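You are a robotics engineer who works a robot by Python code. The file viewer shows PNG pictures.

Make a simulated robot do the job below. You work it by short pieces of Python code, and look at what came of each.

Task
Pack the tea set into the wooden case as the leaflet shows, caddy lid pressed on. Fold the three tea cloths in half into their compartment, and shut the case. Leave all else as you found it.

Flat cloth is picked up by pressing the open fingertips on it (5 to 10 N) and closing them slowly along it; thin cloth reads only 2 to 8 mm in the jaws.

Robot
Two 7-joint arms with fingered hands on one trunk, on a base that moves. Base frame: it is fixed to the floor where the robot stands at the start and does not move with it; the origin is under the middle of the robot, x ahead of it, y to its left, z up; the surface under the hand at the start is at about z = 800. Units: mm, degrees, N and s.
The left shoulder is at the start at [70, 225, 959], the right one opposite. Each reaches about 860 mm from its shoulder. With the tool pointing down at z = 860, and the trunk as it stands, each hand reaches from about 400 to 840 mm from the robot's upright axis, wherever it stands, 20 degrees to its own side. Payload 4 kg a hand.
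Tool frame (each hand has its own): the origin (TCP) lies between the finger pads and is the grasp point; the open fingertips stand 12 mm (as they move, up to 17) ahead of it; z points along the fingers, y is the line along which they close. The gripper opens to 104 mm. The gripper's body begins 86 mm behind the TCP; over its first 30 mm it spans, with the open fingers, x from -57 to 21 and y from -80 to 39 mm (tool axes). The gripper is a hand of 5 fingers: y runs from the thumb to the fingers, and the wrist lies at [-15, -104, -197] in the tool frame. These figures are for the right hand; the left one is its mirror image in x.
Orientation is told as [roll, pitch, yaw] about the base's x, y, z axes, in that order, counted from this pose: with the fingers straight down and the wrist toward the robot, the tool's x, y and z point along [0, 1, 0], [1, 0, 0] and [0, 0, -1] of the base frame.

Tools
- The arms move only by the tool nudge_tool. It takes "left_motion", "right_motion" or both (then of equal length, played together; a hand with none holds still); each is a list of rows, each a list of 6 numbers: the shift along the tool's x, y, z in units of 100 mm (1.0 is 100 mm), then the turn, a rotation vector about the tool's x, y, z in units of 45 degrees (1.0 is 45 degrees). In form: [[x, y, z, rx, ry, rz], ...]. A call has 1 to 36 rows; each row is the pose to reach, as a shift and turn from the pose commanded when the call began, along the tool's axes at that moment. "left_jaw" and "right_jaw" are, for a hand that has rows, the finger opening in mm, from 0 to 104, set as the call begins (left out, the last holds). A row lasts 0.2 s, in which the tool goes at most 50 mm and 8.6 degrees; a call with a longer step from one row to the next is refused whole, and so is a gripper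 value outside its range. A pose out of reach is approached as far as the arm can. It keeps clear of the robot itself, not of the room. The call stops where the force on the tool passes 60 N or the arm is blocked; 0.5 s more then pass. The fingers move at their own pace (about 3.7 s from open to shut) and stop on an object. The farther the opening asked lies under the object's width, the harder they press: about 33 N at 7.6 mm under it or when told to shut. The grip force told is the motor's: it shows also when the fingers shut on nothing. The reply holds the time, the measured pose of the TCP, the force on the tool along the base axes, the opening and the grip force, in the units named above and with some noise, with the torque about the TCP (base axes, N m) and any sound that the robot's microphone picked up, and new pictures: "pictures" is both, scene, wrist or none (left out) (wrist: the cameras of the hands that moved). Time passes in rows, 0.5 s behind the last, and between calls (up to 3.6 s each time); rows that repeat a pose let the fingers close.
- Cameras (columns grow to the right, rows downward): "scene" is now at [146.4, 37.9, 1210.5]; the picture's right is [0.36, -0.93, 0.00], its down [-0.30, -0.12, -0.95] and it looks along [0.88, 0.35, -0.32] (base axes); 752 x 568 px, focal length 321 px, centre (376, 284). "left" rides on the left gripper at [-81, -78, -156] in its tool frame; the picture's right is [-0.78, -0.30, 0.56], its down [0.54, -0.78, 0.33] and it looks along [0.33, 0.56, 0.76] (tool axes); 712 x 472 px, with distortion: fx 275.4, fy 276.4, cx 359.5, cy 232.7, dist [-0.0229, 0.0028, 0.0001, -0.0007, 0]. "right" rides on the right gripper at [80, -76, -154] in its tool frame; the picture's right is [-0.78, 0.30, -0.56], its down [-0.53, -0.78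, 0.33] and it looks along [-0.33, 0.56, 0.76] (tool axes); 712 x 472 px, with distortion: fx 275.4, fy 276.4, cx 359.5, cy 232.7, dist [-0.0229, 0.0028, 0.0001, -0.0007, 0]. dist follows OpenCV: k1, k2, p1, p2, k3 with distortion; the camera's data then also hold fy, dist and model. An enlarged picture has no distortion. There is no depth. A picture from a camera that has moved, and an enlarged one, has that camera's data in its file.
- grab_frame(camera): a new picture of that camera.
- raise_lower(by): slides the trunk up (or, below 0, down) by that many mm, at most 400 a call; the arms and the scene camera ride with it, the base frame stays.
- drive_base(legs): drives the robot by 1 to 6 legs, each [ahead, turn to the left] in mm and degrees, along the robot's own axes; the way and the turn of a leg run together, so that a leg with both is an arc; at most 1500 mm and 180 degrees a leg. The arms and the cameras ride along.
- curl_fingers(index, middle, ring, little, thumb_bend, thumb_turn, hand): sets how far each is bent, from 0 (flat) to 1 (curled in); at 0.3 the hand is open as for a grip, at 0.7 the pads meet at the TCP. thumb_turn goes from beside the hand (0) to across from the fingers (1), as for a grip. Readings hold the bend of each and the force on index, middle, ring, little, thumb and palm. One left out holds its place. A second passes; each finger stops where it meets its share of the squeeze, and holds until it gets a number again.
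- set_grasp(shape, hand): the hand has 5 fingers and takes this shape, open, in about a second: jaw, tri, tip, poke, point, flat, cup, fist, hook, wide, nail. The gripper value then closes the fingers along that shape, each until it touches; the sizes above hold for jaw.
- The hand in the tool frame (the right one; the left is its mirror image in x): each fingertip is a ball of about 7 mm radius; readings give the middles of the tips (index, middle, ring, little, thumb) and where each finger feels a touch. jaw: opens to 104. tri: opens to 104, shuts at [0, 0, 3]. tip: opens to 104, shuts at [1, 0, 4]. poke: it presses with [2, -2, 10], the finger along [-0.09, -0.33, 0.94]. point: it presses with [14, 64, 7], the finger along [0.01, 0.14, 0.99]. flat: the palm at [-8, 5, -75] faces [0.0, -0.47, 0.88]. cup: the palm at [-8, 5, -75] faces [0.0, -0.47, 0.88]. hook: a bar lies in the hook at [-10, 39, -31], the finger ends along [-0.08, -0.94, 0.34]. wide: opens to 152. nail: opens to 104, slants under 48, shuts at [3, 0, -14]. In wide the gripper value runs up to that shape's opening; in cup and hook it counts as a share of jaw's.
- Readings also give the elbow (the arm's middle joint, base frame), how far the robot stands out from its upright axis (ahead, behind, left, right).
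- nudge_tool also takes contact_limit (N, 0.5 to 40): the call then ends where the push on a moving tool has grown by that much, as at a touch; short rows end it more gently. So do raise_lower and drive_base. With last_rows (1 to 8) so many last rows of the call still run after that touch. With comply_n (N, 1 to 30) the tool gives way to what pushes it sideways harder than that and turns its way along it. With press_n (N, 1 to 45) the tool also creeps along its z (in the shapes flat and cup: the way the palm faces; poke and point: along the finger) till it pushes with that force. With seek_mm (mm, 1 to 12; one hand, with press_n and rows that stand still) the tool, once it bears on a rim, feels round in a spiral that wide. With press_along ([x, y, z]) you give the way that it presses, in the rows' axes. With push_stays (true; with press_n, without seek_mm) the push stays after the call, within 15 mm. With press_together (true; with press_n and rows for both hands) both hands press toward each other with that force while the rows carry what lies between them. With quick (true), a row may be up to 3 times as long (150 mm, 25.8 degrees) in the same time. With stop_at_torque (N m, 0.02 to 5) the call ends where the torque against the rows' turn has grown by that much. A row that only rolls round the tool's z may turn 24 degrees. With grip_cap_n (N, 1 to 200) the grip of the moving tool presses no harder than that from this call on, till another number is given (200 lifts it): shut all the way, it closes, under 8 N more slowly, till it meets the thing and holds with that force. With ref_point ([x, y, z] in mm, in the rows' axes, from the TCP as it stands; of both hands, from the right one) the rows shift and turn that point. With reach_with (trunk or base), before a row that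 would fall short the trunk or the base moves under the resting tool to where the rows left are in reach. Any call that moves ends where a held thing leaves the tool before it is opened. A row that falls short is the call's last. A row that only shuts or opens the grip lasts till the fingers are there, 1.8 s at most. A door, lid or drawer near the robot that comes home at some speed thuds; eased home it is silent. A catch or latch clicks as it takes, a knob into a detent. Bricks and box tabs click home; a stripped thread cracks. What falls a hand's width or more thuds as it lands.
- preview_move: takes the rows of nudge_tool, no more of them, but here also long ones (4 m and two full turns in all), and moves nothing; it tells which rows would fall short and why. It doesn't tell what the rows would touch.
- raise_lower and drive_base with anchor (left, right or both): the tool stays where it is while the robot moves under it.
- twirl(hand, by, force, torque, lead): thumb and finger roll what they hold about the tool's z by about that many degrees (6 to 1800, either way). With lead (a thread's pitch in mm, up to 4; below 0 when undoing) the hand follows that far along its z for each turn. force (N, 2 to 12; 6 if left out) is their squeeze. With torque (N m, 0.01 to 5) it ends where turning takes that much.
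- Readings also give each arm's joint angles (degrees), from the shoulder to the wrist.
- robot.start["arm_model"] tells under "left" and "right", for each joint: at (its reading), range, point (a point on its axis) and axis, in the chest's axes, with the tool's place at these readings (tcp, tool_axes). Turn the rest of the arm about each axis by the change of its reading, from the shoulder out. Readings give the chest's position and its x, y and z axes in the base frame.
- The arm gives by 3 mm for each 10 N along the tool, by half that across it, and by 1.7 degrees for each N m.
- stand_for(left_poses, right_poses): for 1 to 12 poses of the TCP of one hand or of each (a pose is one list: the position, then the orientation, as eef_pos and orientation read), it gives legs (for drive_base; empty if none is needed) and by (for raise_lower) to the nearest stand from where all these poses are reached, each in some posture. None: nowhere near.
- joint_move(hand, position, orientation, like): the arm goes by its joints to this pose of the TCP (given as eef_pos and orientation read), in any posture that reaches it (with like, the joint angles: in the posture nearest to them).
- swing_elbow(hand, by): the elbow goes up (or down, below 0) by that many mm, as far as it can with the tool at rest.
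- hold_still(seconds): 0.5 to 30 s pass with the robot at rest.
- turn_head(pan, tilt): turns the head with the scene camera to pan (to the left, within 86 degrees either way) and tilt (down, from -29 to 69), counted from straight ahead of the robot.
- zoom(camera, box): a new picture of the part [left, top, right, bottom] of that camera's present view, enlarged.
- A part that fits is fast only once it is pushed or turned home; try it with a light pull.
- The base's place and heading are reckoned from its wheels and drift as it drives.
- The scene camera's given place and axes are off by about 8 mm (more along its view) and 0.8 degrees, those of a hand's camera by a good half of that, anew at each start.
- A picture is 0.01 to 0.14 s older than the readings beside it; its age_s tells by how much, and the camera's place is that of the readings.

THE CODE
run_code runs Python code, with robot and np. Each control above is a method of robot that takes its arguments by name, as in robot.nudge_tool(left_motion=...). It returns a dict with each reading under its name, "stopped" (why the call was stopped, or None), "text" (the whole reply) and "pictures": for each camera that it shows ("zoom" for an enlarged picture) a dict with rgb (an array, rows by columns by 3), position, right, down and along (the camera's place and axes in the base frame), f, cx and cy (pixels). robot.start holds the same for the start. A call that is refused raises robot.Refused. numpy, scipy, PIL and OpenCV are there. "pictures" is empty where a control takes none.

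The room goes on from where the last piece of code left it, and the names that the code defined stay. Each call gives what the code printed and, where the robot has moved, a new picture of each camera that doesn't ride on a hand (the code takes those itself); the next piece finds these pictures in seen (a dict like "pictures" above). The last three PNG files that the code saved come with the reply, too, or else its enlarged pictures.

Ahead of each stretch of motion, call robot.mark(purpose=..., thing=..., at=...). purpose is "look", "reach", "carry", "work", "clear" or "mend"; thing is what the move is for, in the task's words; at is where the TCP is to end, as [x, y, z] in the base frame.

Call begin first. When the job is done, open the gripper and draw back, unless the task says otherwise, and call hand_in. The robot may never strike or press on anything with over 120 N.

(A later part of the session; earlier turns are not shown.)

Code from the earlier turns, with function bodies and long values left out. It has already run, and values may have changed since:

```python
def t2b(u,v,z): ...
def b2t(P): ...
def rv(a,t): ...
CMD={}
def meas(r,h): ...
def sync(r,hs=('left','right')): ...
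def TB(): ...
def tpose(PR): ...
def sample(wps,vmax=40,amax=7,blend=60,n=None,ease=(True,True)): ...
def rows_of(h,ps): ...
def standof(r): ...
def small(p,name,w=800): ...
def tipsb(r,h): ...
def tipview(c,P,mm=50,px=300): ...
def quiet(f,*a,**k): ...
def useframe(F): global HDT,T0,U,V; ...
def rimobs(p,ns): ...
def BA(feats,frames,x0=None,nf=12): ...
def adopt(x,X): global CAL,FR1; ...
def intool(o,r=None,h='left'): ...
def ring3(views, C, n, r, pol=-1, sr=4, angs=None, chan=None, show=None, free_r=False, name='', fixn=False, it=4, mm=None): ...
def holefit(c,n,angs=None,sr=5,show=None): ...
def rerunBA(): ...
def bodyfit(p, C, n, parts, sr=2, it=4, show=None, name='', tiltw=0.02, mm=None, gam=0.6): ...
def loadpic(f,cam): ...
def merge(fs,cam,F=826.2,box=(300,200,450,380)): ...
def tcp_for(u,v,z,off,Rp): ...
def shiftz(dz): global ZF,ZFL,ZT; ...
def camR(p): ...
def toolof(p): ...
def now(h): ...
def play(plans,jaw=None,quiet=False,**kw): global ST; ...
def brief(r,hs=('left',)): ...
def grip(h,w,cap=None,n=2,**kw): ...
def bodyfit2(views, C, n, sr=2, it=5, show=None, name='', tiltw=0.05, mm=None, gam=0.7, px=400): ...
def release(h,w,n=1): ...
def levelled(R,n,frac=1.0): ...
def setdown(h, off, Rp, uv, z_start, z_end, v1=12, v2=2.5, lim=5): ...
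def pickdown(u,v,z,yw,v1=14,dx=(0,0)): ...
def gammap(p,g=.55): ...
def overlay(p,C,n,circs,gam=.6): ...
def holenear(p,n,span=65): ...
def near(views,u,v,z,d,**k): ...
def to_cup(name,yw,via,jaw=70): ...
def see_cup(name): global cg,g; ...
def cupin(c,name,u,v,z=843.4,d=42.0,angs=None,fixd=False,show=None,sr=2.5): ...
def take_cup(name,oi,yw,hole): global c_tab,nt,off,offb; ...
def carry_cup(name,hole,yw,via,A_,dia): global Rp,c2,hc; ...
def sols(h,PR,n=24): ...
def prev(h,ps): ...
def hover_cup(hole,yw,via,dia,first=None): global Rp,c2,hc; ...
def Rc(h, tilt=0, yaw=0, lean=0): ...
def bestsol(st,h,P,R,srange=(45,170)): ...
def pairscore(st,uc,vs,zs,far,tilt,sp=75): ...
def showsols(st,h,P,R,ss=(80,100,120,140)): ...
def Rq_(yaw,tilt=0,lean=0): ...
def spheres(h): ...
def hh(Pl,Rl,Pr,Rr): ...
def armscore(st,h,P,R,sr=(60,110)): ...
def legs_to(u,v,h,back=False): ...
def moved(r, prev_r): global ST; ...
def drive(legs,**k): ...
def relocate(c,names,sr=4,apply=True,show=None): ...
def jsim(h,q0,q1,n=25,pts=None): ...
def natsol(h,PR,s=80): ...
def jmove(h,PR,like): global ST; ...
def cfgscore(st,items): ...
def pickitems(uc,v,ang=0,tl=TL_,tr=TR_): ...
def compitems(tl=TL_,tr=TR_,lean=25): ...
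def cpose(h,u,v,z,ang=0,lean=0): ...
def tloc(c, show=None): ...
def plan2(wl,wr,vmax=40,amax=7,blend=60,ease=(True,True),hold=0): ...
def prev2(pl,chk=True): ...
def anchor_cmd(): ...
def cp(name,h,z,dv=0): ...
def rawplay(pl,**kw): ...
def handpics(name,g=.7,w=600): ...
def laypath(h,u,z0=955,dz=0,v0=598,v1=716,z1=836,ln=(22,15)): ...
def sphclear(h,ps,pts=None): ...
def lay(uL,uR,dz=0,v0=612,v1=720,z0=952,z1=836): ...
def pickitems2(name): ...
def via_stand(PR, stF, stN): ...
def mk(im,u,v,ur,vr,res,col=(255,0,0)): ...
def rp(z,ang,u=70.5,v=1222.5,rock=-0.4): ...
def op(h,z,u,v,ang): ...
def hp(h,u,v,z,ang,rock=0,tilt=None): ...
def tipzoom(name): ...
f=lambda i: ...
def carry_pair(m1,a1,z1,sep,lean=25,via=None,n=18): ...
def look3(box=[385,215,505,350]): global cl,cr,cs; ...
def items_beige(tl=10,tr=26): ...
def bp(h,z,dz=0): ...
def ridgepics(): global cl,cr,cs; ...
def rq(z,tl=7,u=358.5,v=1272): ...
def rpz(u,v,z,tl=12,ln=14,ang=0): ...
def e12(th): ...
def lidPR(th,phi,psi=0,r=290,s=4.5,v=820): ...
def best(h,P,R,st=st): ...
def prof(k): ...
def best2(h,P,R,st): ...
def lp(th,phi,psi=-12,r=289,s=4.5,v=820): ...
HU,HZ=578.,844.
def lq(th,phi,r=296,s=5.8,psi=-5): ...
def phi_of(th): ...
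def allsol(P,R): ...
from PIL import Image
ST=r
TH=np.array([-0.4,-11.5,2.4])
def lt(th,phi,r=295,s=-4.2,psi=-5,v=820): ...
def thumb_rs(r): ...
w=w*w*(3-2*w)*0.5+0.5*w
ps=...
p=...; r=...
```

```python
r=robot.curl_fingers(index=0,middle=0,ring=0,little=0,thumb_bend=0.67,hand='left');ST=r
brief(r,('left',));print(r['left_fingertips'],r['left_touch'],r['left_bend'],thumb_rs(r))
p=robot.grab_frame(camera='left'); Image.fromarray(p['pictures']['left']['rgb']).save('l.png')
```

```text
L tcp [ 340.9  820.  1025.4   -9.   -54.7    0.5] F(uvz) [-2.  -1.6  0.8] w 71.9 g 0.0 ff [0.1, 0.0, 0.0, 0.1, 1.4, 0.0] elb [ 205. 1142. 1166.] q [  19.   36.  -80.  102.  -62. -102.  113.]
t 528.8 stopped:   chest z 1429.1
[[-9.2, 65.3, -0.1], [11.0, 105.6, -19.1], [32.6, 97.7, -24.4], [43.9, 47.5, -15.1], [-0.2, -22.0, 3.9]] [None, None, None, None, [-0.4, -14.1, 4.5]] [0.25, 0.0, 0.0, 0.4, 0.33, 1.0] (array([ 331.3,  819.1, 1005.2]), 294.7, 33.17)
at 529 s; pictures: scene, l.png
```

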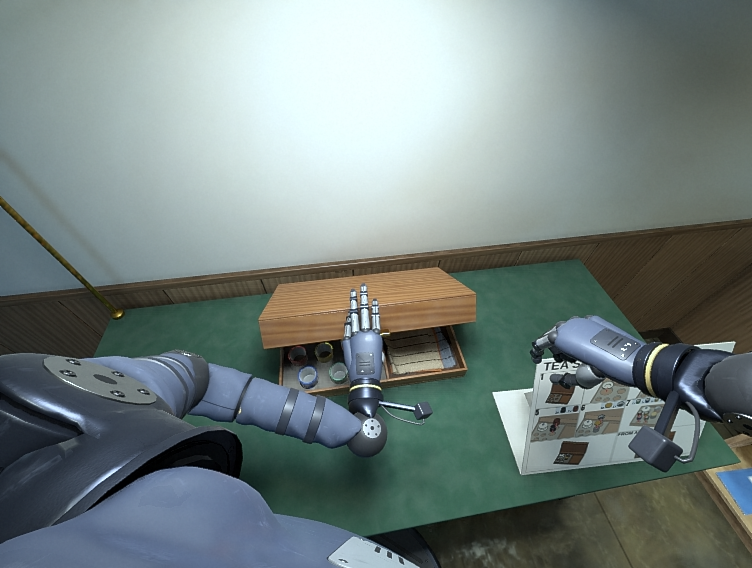

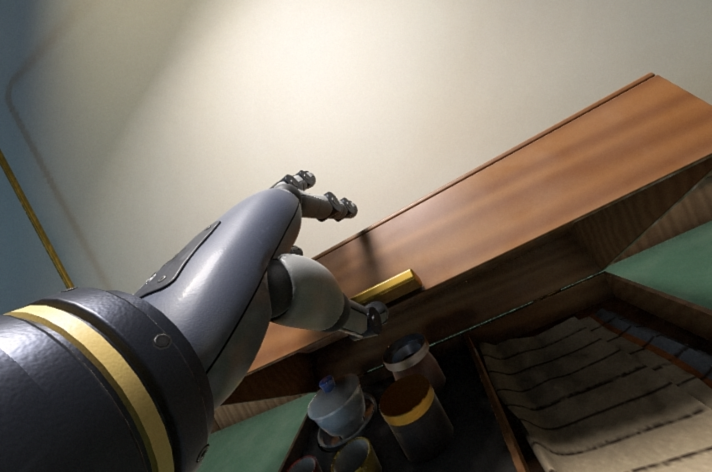

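```python
TH=np.array([0,-60.,2.])
def polar(PR,tp):
    T=b2t(PR[0]+PR[1]@np.array(tp,float));d=T-np.array([HU,0,HZ]);return round(float(np.hypot(d[0],d[2])),1),round(float(np.degrees(np.arctan2(d[2],-d[0]))),1)
print('now',[polar(CMD['left'],t) for t in ([0,-22,3.9],[0,-40,4.5],[0,-60,2])])
def ltt(tht,phi,r,psi=-9): return lt(tht,phi,r=r,s=0,psi=psi)
first=[ltt(a,b,c) for a,b,c in [(25.7,35.3,298),(25.4,35,295.5),(24.9,34.5,295),(24.3,34,295),(23.7,33.5,295),(23.1,33,295),(22.6,32.6,295),(22.3,32.3,295)]]
for p_ in first: print(tpose(p_),[polar(p_,t) for t in ([0,-22,3.9],[0,-40,4.5],[0,-60,2])],'index',polar(p_,[-9,65,0]),'mid',polar(p_,[11,59,4]))
for phi in (24,28,32):
    rest=[ltt(t,np.interp(t,[-3,10,22.3],[phi,phi,32.3]),294.5) for t in np.linspace(21,-2.2,20)]
    print(phi,tpose(rest[-1]),'wrist',b2t(rest[-1][0]+rest[-1][1]@np.array([15,-104,-197.])).round(),'tips',[b2t(rest[-1][0]+rest[-1][1]@np.array(t,float)).round() for t in ([-6,59,3],[43,57,-19],[0,-60,2])]);prev('left',first+rest)
```

```text
now [(294.3, 33.0), (295.0, 29.5), (300.2, 25.7)]
[ 342.5  820.3 1023.3   -9.   -54.7    0. ] [(292.2, 33.0), (292.9, 29.5), (298.0, 25.7)] index (306.6, 49.5) mid (298.3, 48.7)
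[ 343.9  820.3 1021.    -9.   -55.     0. ] [(289.7, 32.8), (290.4, 29.2), (295.5, 25.4)] index (304.3, 49.4) mid (296.0, 48.6)
[ 342.8  820.3 1018.8   -9.   -55.5    0. ] [(289.2, 32.3), (289.9, 28.7), (295.0, 24.9)] index (303.9, 48.9) mid (295.5, 48.2)
[ 341.   820.3 1016.2   -9.   -56.     0. ] [(289.1, 31.7), (289.8, 28.1), (295.0, 24.3)] index (303.6, 48.4) mid (295.3, 47.6)
[ 339.3  820.3 1013.7   -9.   -56.5    0. ] [(289.1, 31.1), (289.8, 27.5), (295.0, 23.7)] index (303.4, 47.8) mid (295.1, 47.0)
[ 337.7  820.3 1011.1   -9.   -57.     0. ] [(289.0, 30.5), (289.8, 26.9), (295.0, 23.1)] index (303.2, 47.2) mid (294.9, 46.4)
[ 336.3  820.3 1009.    -9.   -57.4    0. ] [(288.9, 30.0), (289.7, 26.4), (295.0, 22.6)] index (303.0, 46.7) mid (294.7, 45.9)
[ 335.5  820.3 1007.7   -9.   -57.7    0. ] [(288.9, 29.7), (289.7, 26.1), (295.0, 22.3)] index (303.0, 46.4) mid (294.7, 45.6)
24 [306.3 820.3 888.3  -9.  -66.    0. ] wrist [ 88. 866. 871.] tips [array([332., 814., 941.]), array([319., 866., 945.]), array([284., 820., 833.])]
['every row is in reach']
28 [310.1 820.3 886.6  -9.  -62.    0. ] wrist [ 92. 866. 885.] tips [array([340., 814., 938.]), array([326., 866., 943.]), array([284., 820., 833.])]
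['every row is in reach']
32 [313.8 820.3 884.6  -9.  -58.    0. ] wrist [ 96. 866. 898.] tips [array([347., 814., 934.]), array([334., 866., 939.]), array([284., 820., 833.])]
['every row is in reach']
at 529 s; pictures: scene
```

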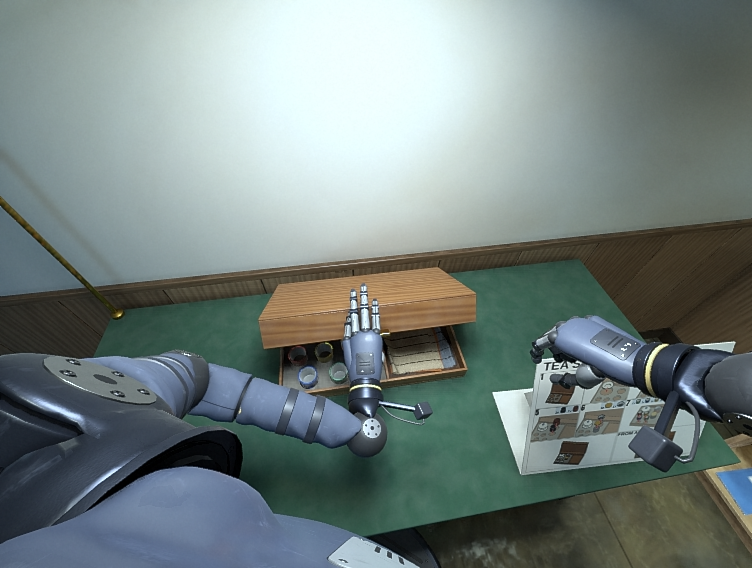

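```python
r=rawplay({'left':first},jaw=104,grip_cap_n=30)
print(r['left_fingertips'],r['left_touch'],r['left_bend'],thumb_rs(r))
p=robot.grab_frame(camera='left'); Image.fromarray(p['pictures']['left']['rgb']).save('l.png')
```

```text
L tcp [ 334.4  819.8 1008.8   -9.2  -57.7    0.4] F(uvz) [-4.2 -0.9  0.8] w 97.7 g 0.0 ff [0.0, 0.1, 0.1, 0.1, 2.8, 0.0] elb [ 185. 1138. 1152.] q [  15.   33.  -77.   96.  -68. -100.  116.]
t 530.9 stopped:   chest z 1429.1
[[-6.5, 56.6, 3.1], [10.9, 59.1, 3.8], [27.7, 58.7, -0.1], [42.7, 57.2, -19.6], [-0.4, -55.0, 2.3]] [None, None, None, None, [-0.8, -47.5, -7.4]] [0.3, 0.3, 0.3, 0.3, 0.34, 0.97] (array([306.9, 818.9, 961.1]), 295.4, 23.36)
at 531 s; pictures: scene, l.png
```

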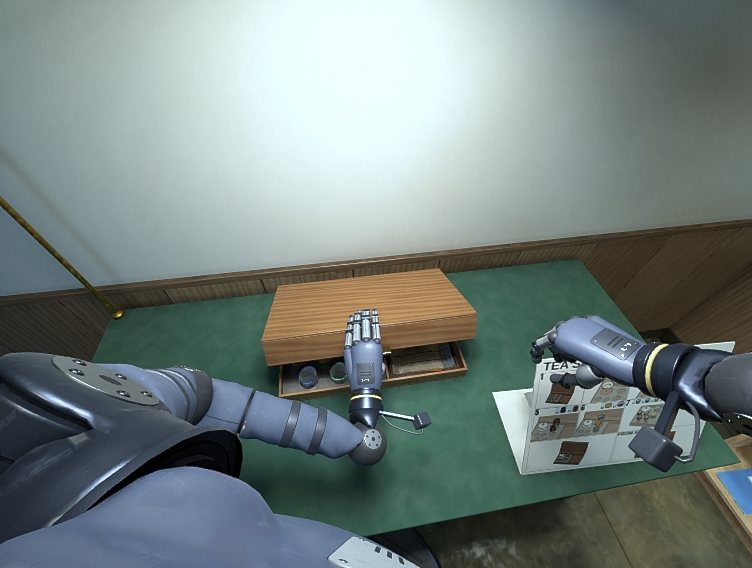

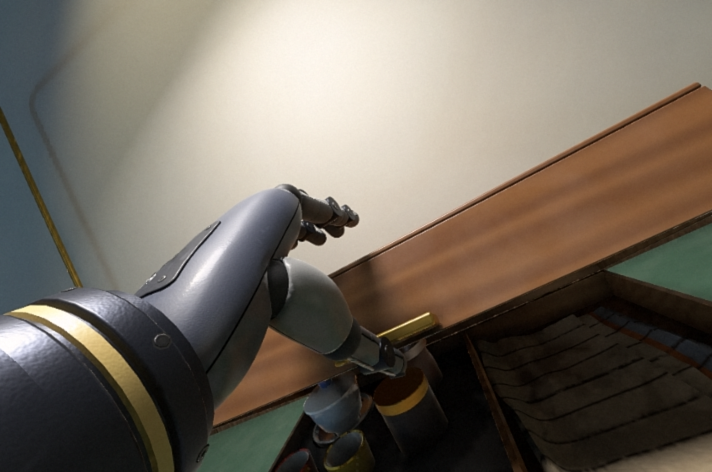

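```python
print('edge',polar(meas(ST,'left'),ST['left_touch'][4]))
steps=[.6,1.2]+[1.7]*9+[1.5,1.3,1.1,.9,.7,.55,.45,.35,.3,.3,.25,.25,.2,.15]
ths=22.3-np.cumsum(steps)*(22.3+2.9)/sum(steps)
rest=[ltt(t,np.interp(t,[-3,8,22.3],[27,27,32.3]),np.interp(t,[-3,10,22.3],[294,294,295])) for t in ths]
print(ths.round(1),tpose(rest[-1]))
robot.mark(purpose='work',thing='case lid',at=list(map(float,rest[-1][0])))
if prev('left',rest):
    r=rawplay({'left':rest})
    print(r['left_fingertips'],r['left_touch'],r['left_bend'],thumb_rs(r))
    p=robot.grab_frame(camera='left'); Image.fromarray(p['pictures']['left']['rgb']).save('l.png')
```

```text
edge (303.9, 25.0)
[21.7 20.5 18.8 17.1 15.5 13.8 12.1 10.4  8.7  7.   5.3  3.8  2.6  1.5  0.6 -0.1 -0.7 -1.1 -1.5 -1.8 -2.1 -2.3 -2.6 -2.8 -2.9] [309.9 820.3 883.5  -9.  -63.    0. ]
['every row is in reach']
L tcp [310.  819.3 885.1  -9.1 -62.8   0.5] F(uvz) [-1.5  0.3  3. ] w 93.7 g 0.0 ff [0.0, 0.1, 0.0, 0.0, 0.8, 0.1] elb [ 120. 1068. 1113.] q [ 11.  15. -78.  56. -75. -99. 138.]
t 537.1 stopped:   chest z 1429.1
[[-6.5, 56.6, 3.1], [10.9, 59.1, 3.8], [27.7, 58.7, -0.1], [42.7, 57.2, -19.6], [-0.9, -55.9, 2.5]] [None, None, None, None, [-0.8, -48.6, -16.1]] [0.3, 0.3, 0.3, 0.3, 0.38, 0.97] (array([286.5, 817.8, 834.3]), 291.6, -1.9)
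at 537 s; pictures: scene, l.png
```

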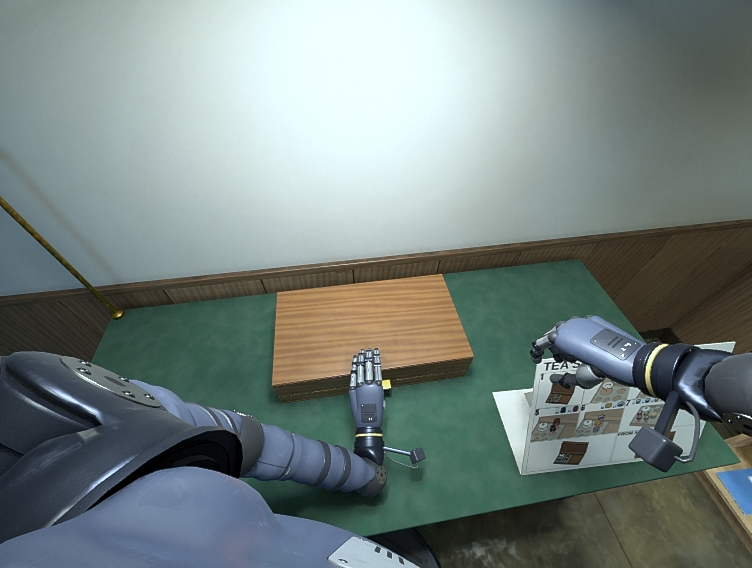

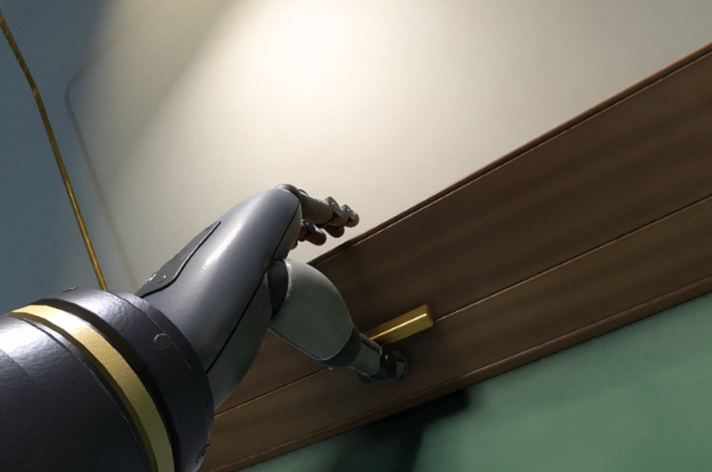

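```python
P0,R0c=CMD['left'];c0=b2t(P0)
def at(du,dv,dz,phi,psi=-9): return t2b(c0[0]+du,c0[1]+dv,c0[2]+dz),TB()@Rq_(0,90-phi)@rv(np.array([0,1.,0]),np.radians(psi))
slow=[at(-1,0,-.8,27),at(-3,0,-1.6,27),at(-6,0,-2.2,27),at(-11,0,-2.5,27),at(-19,0,-2.5,27)]
away=sample([slow[-1],at(-48,0,0,27),at(-85,0,90,35,-12),at(-100,0,190,45,-15)],vmax=24,amax=5,blend=30,ease=(True,True))
ps=slow+away
for p_ in ps:
    T=b2t(p_[0]+p_[1]@np.array([0,-56,2.5]));W=b2t(p_[0]+p_[1]@np.array([15,-104,-197.]));F=b2t(p_[0]+p_[1]@np.array([11,59,4.]))
    print(T.round(),W.round(),F.round())
sync(ST,('right',))
pl={'left':ps,'right':[CMD['right']]*len(ps)}
ok=prev2(pl)
```

```text
[286. 820. 832.] [ 90. 866. 877.] [341. 831. 933.]
[284. 820. 831.] [ 88. 866. 876.] [339. 831. 932.]
[281. 820. 830.] [ 85. 866. 876.] [336. 831. 931.]
[276. 820. 830.] [ 80. 866. 876.] [331. 831. 931.]
[268. 820. 830.] [ 72. 866. 876.] [323. 831. 931.]
[259. 820. 831.] [ 64. 866. 876.] [314. 831. 932.]
[244. 820. 837.] [ 49. 866. 882.] [299. 831. 938.]
[228. 820. 856.] [ 35. 868. 908.] [286. 831. 955.]
[217. 820. 879.] [ 26. 871. 938.] [279. 830. 976.]
[206. 820. 902.] [ 18. 873. 967.] [272. 830. 997.]
[197. 820. 926.] [ 12. 876. 997.] [ 266.  830. 1018.]
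[189. 820. 951.] [   8.  878. 1028.] [ 262.  830. 1040.]
[184. 820. 976.] [   7.  880. 1060.] [ 260.  830. 1062.]
[ 179.  820. 1001.] [   5.  883. 1092.] [ 259.  830. 1083.]
[ 175.  820. 1018.] [   5.  884. 1114.] [ 257.  830. 1099.]
[ 173.  820. 1028.] [   5.  885. 1127.] [ 257.  830. 1107.]
[ 172.  820. 1032.] [   5.  886. 1132.] [ 256.  830. 1110.]
['every row is in reach']
rows 17 hand gap 189
at 540 s; pictures: scene
```

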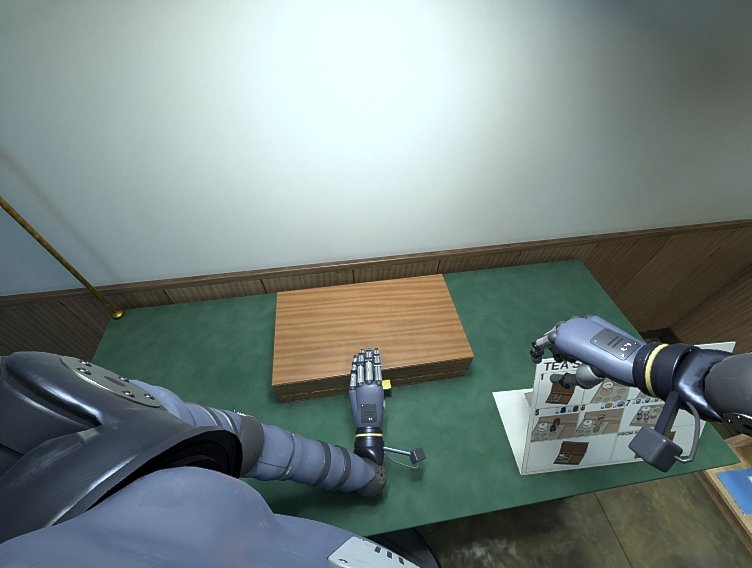

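```python
away=sample([slow[-1],at(-46,0,0,27),at(-64,0,85,33,-12),at(-66,0,170,41,-15)],vmax=24,amax=5,blend=30,ease=(True,True))
ps=slow+away
print(b2t(ps[-1][0]+ps[-1][1]@np.array([15,-104,-197.])).round(),[b2t(p_[0]+p_[1]@np.array([0,-56,2.5])).round()[[0,2]].tolist() for p_ in ps])
pl={'left':ps,'right':[CMD['right']]*len(ps)}
if prev2(pl):
    robot.mark(purpose='clear',thing='case lid',at=list(map(float,ps[-1][0])))
    r=rawplay(pl,jaw={'right':104})
    print(r['left_touch'],r['right_touch'])
    p=robot.grab_frame(camera='left'); Image.fromarray(p['pictures']['left']['rgb']).save('l.png')
    p=robot.grab_frame(camera='right'); Image.fromarray(p['pictures']['right']['rgb']).save('r.png')
```

```text
[  35.  886. 1097.] [[286.0, 832.0], [284.0, 831.0], [281.0, 830.0], [276.0, 830.0], [268.0, 830.0], [260.0, 831.0], [245.0, 838.0], [234.0, 859.0], [227.0, 883.0], [221.0, 906.0], [217.0, 930.0], [214.0, 955.0], [212.0, 979.0], [210.0, 996.0], [209.0, 1006.0], [209.0, 1010.0]]
['every row is in reach']
rows 16 hand gap 187
L tcp [ 244.   819.1 1054.7  -15.   -49.1    0.1] F(uvz) [ 0.6 -0.2 -0.5] w 98.3 g 0.1 ff [0.0, 0.0, 0.0, 0.0, 0.0, 0.0] elb [ 136. 1174. 1142.] q [  3.  33. -73. 116. -75. -98. 105.]
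R tcp [ 138.8  584.6 1185.    -4.5   -9.2   25.3] F(uvz) [-5.1  0.2  1.2] w 94.4 g 0.0 ff [0.0, 0.1, 0.1, 0.0, 0.1, 0.0] elb [-248.  365. 1369.] q [ 71.  58. -82. 129.  62. -45.  15.]
t 543.5 stopped:   chest z 1429.4
Traceback (most recent call last):
  File "code229", line 8, in <module>
    print(r['left_touch'],r['right_touch'])
          ~^^^^^^^^^^^^^^
KeyError: 'left_touch'
at 544 s; pictures: scene
```

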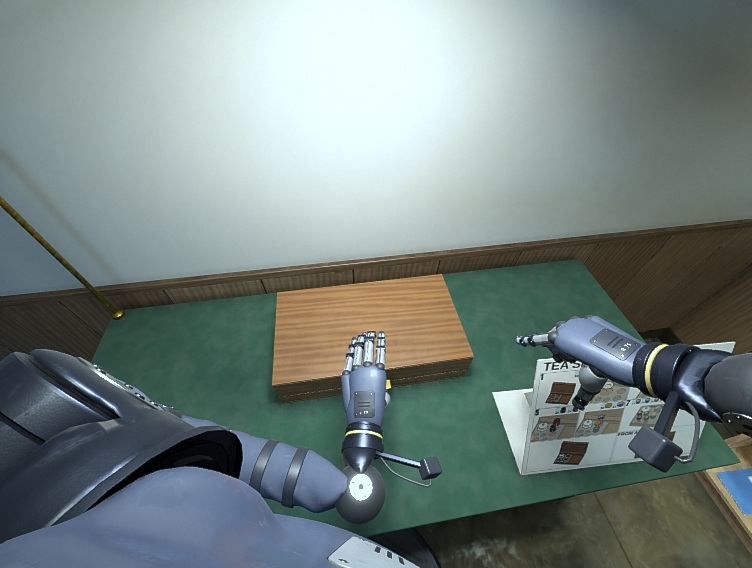

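```python
p=robot.grab_frame(camera='left'); Image.fromarray(p['pictures']['left']['rgb']).save('l.png')
z=robot.zoom(camera='scene',box=[255,265,495,425]); Image.fromarray(z['pictures']['zoom']['rgb']).save('z1.png')
p=robot.grab_frame(camera='right'); Image.fromarray(p['pictures']['right']['rgb']).save('r.png')
```

```text
at 547 s; pictures: l.png, z1.png, r.png
```

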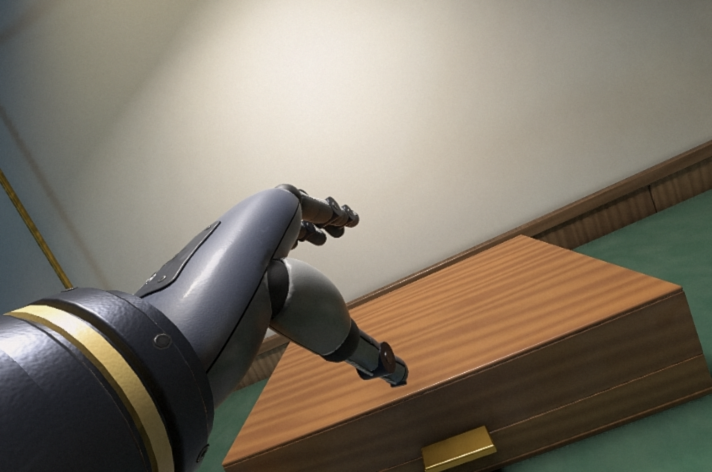

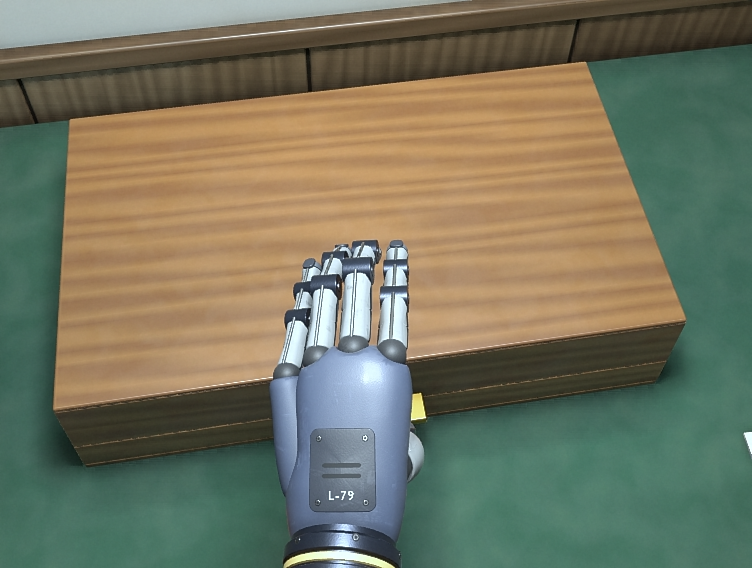

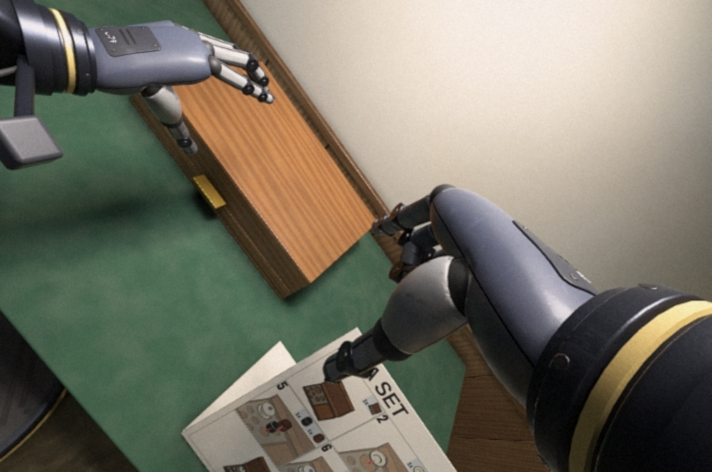

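```python
z=robot.zoom(camera='left',box=[470,300,712,472]); Image.fromarray(z['pictures']['zoom']['rgb']).save('z1.png')
z=robot.zoom(camera='scene',box=[505,340,725,490]); Image.fromarray(z['pictures']['zoom']['rgb']).save('z2.png')
z=robot.zoom(camera='scene',box=[255,265,495,425]);c=z['pictures']['zoom']
def onz_(c,x,y,zz):
    d=np.array(c['along'])+(x-c['cx'])/c['f']*np.array(c['right'])+(y-c['cy'])/c['f']*np.array(c['down']);P=np.array(c['position']);return b2t(P+d*(zz-P[2])/d[2]).round()
print([onz_(c,x,y,915) for x,y in [(54,409),(685,321),(586,62),(70,119)]],[onz_(c,x,y,800.6) for x,y in [(85,466),(657,382)]])
import os,glob
print(sorted(glob.glob('*.png'),key=os.path.getmtime)[:30])
```

```text
[array([ 286., 1067.,  915.]), array([290., 586., 915.]), array([563., 590., 915.]), array([ 560., 1072.,  915.])] [array([ 285., 1070.,  801.]), array([291., 583., 801.])]
['s0.png', 'o3.png', 'o2.png', 'o1.png', 'o0.png', 'z0.png', 'z3.png', 's.png', 'l.png', 'r.png', 'z1.png', 'z2.png']
at 550 s; pictures: z1.png, z2.png
```

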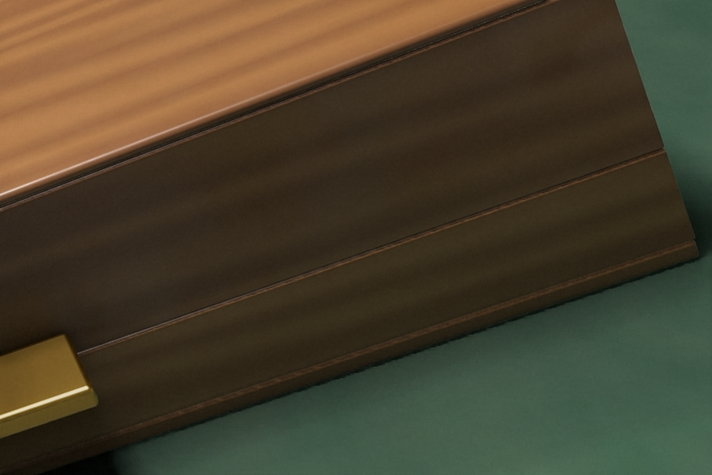

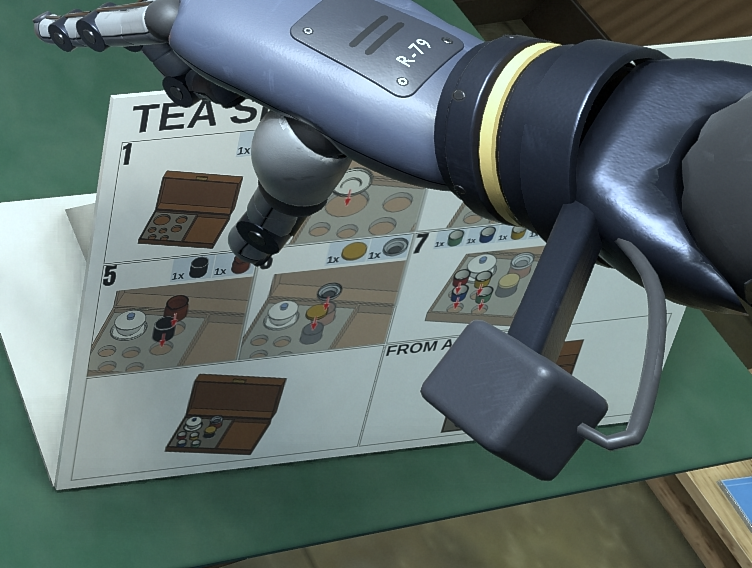

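Request:
hand_in()

```text
Handed in.
```

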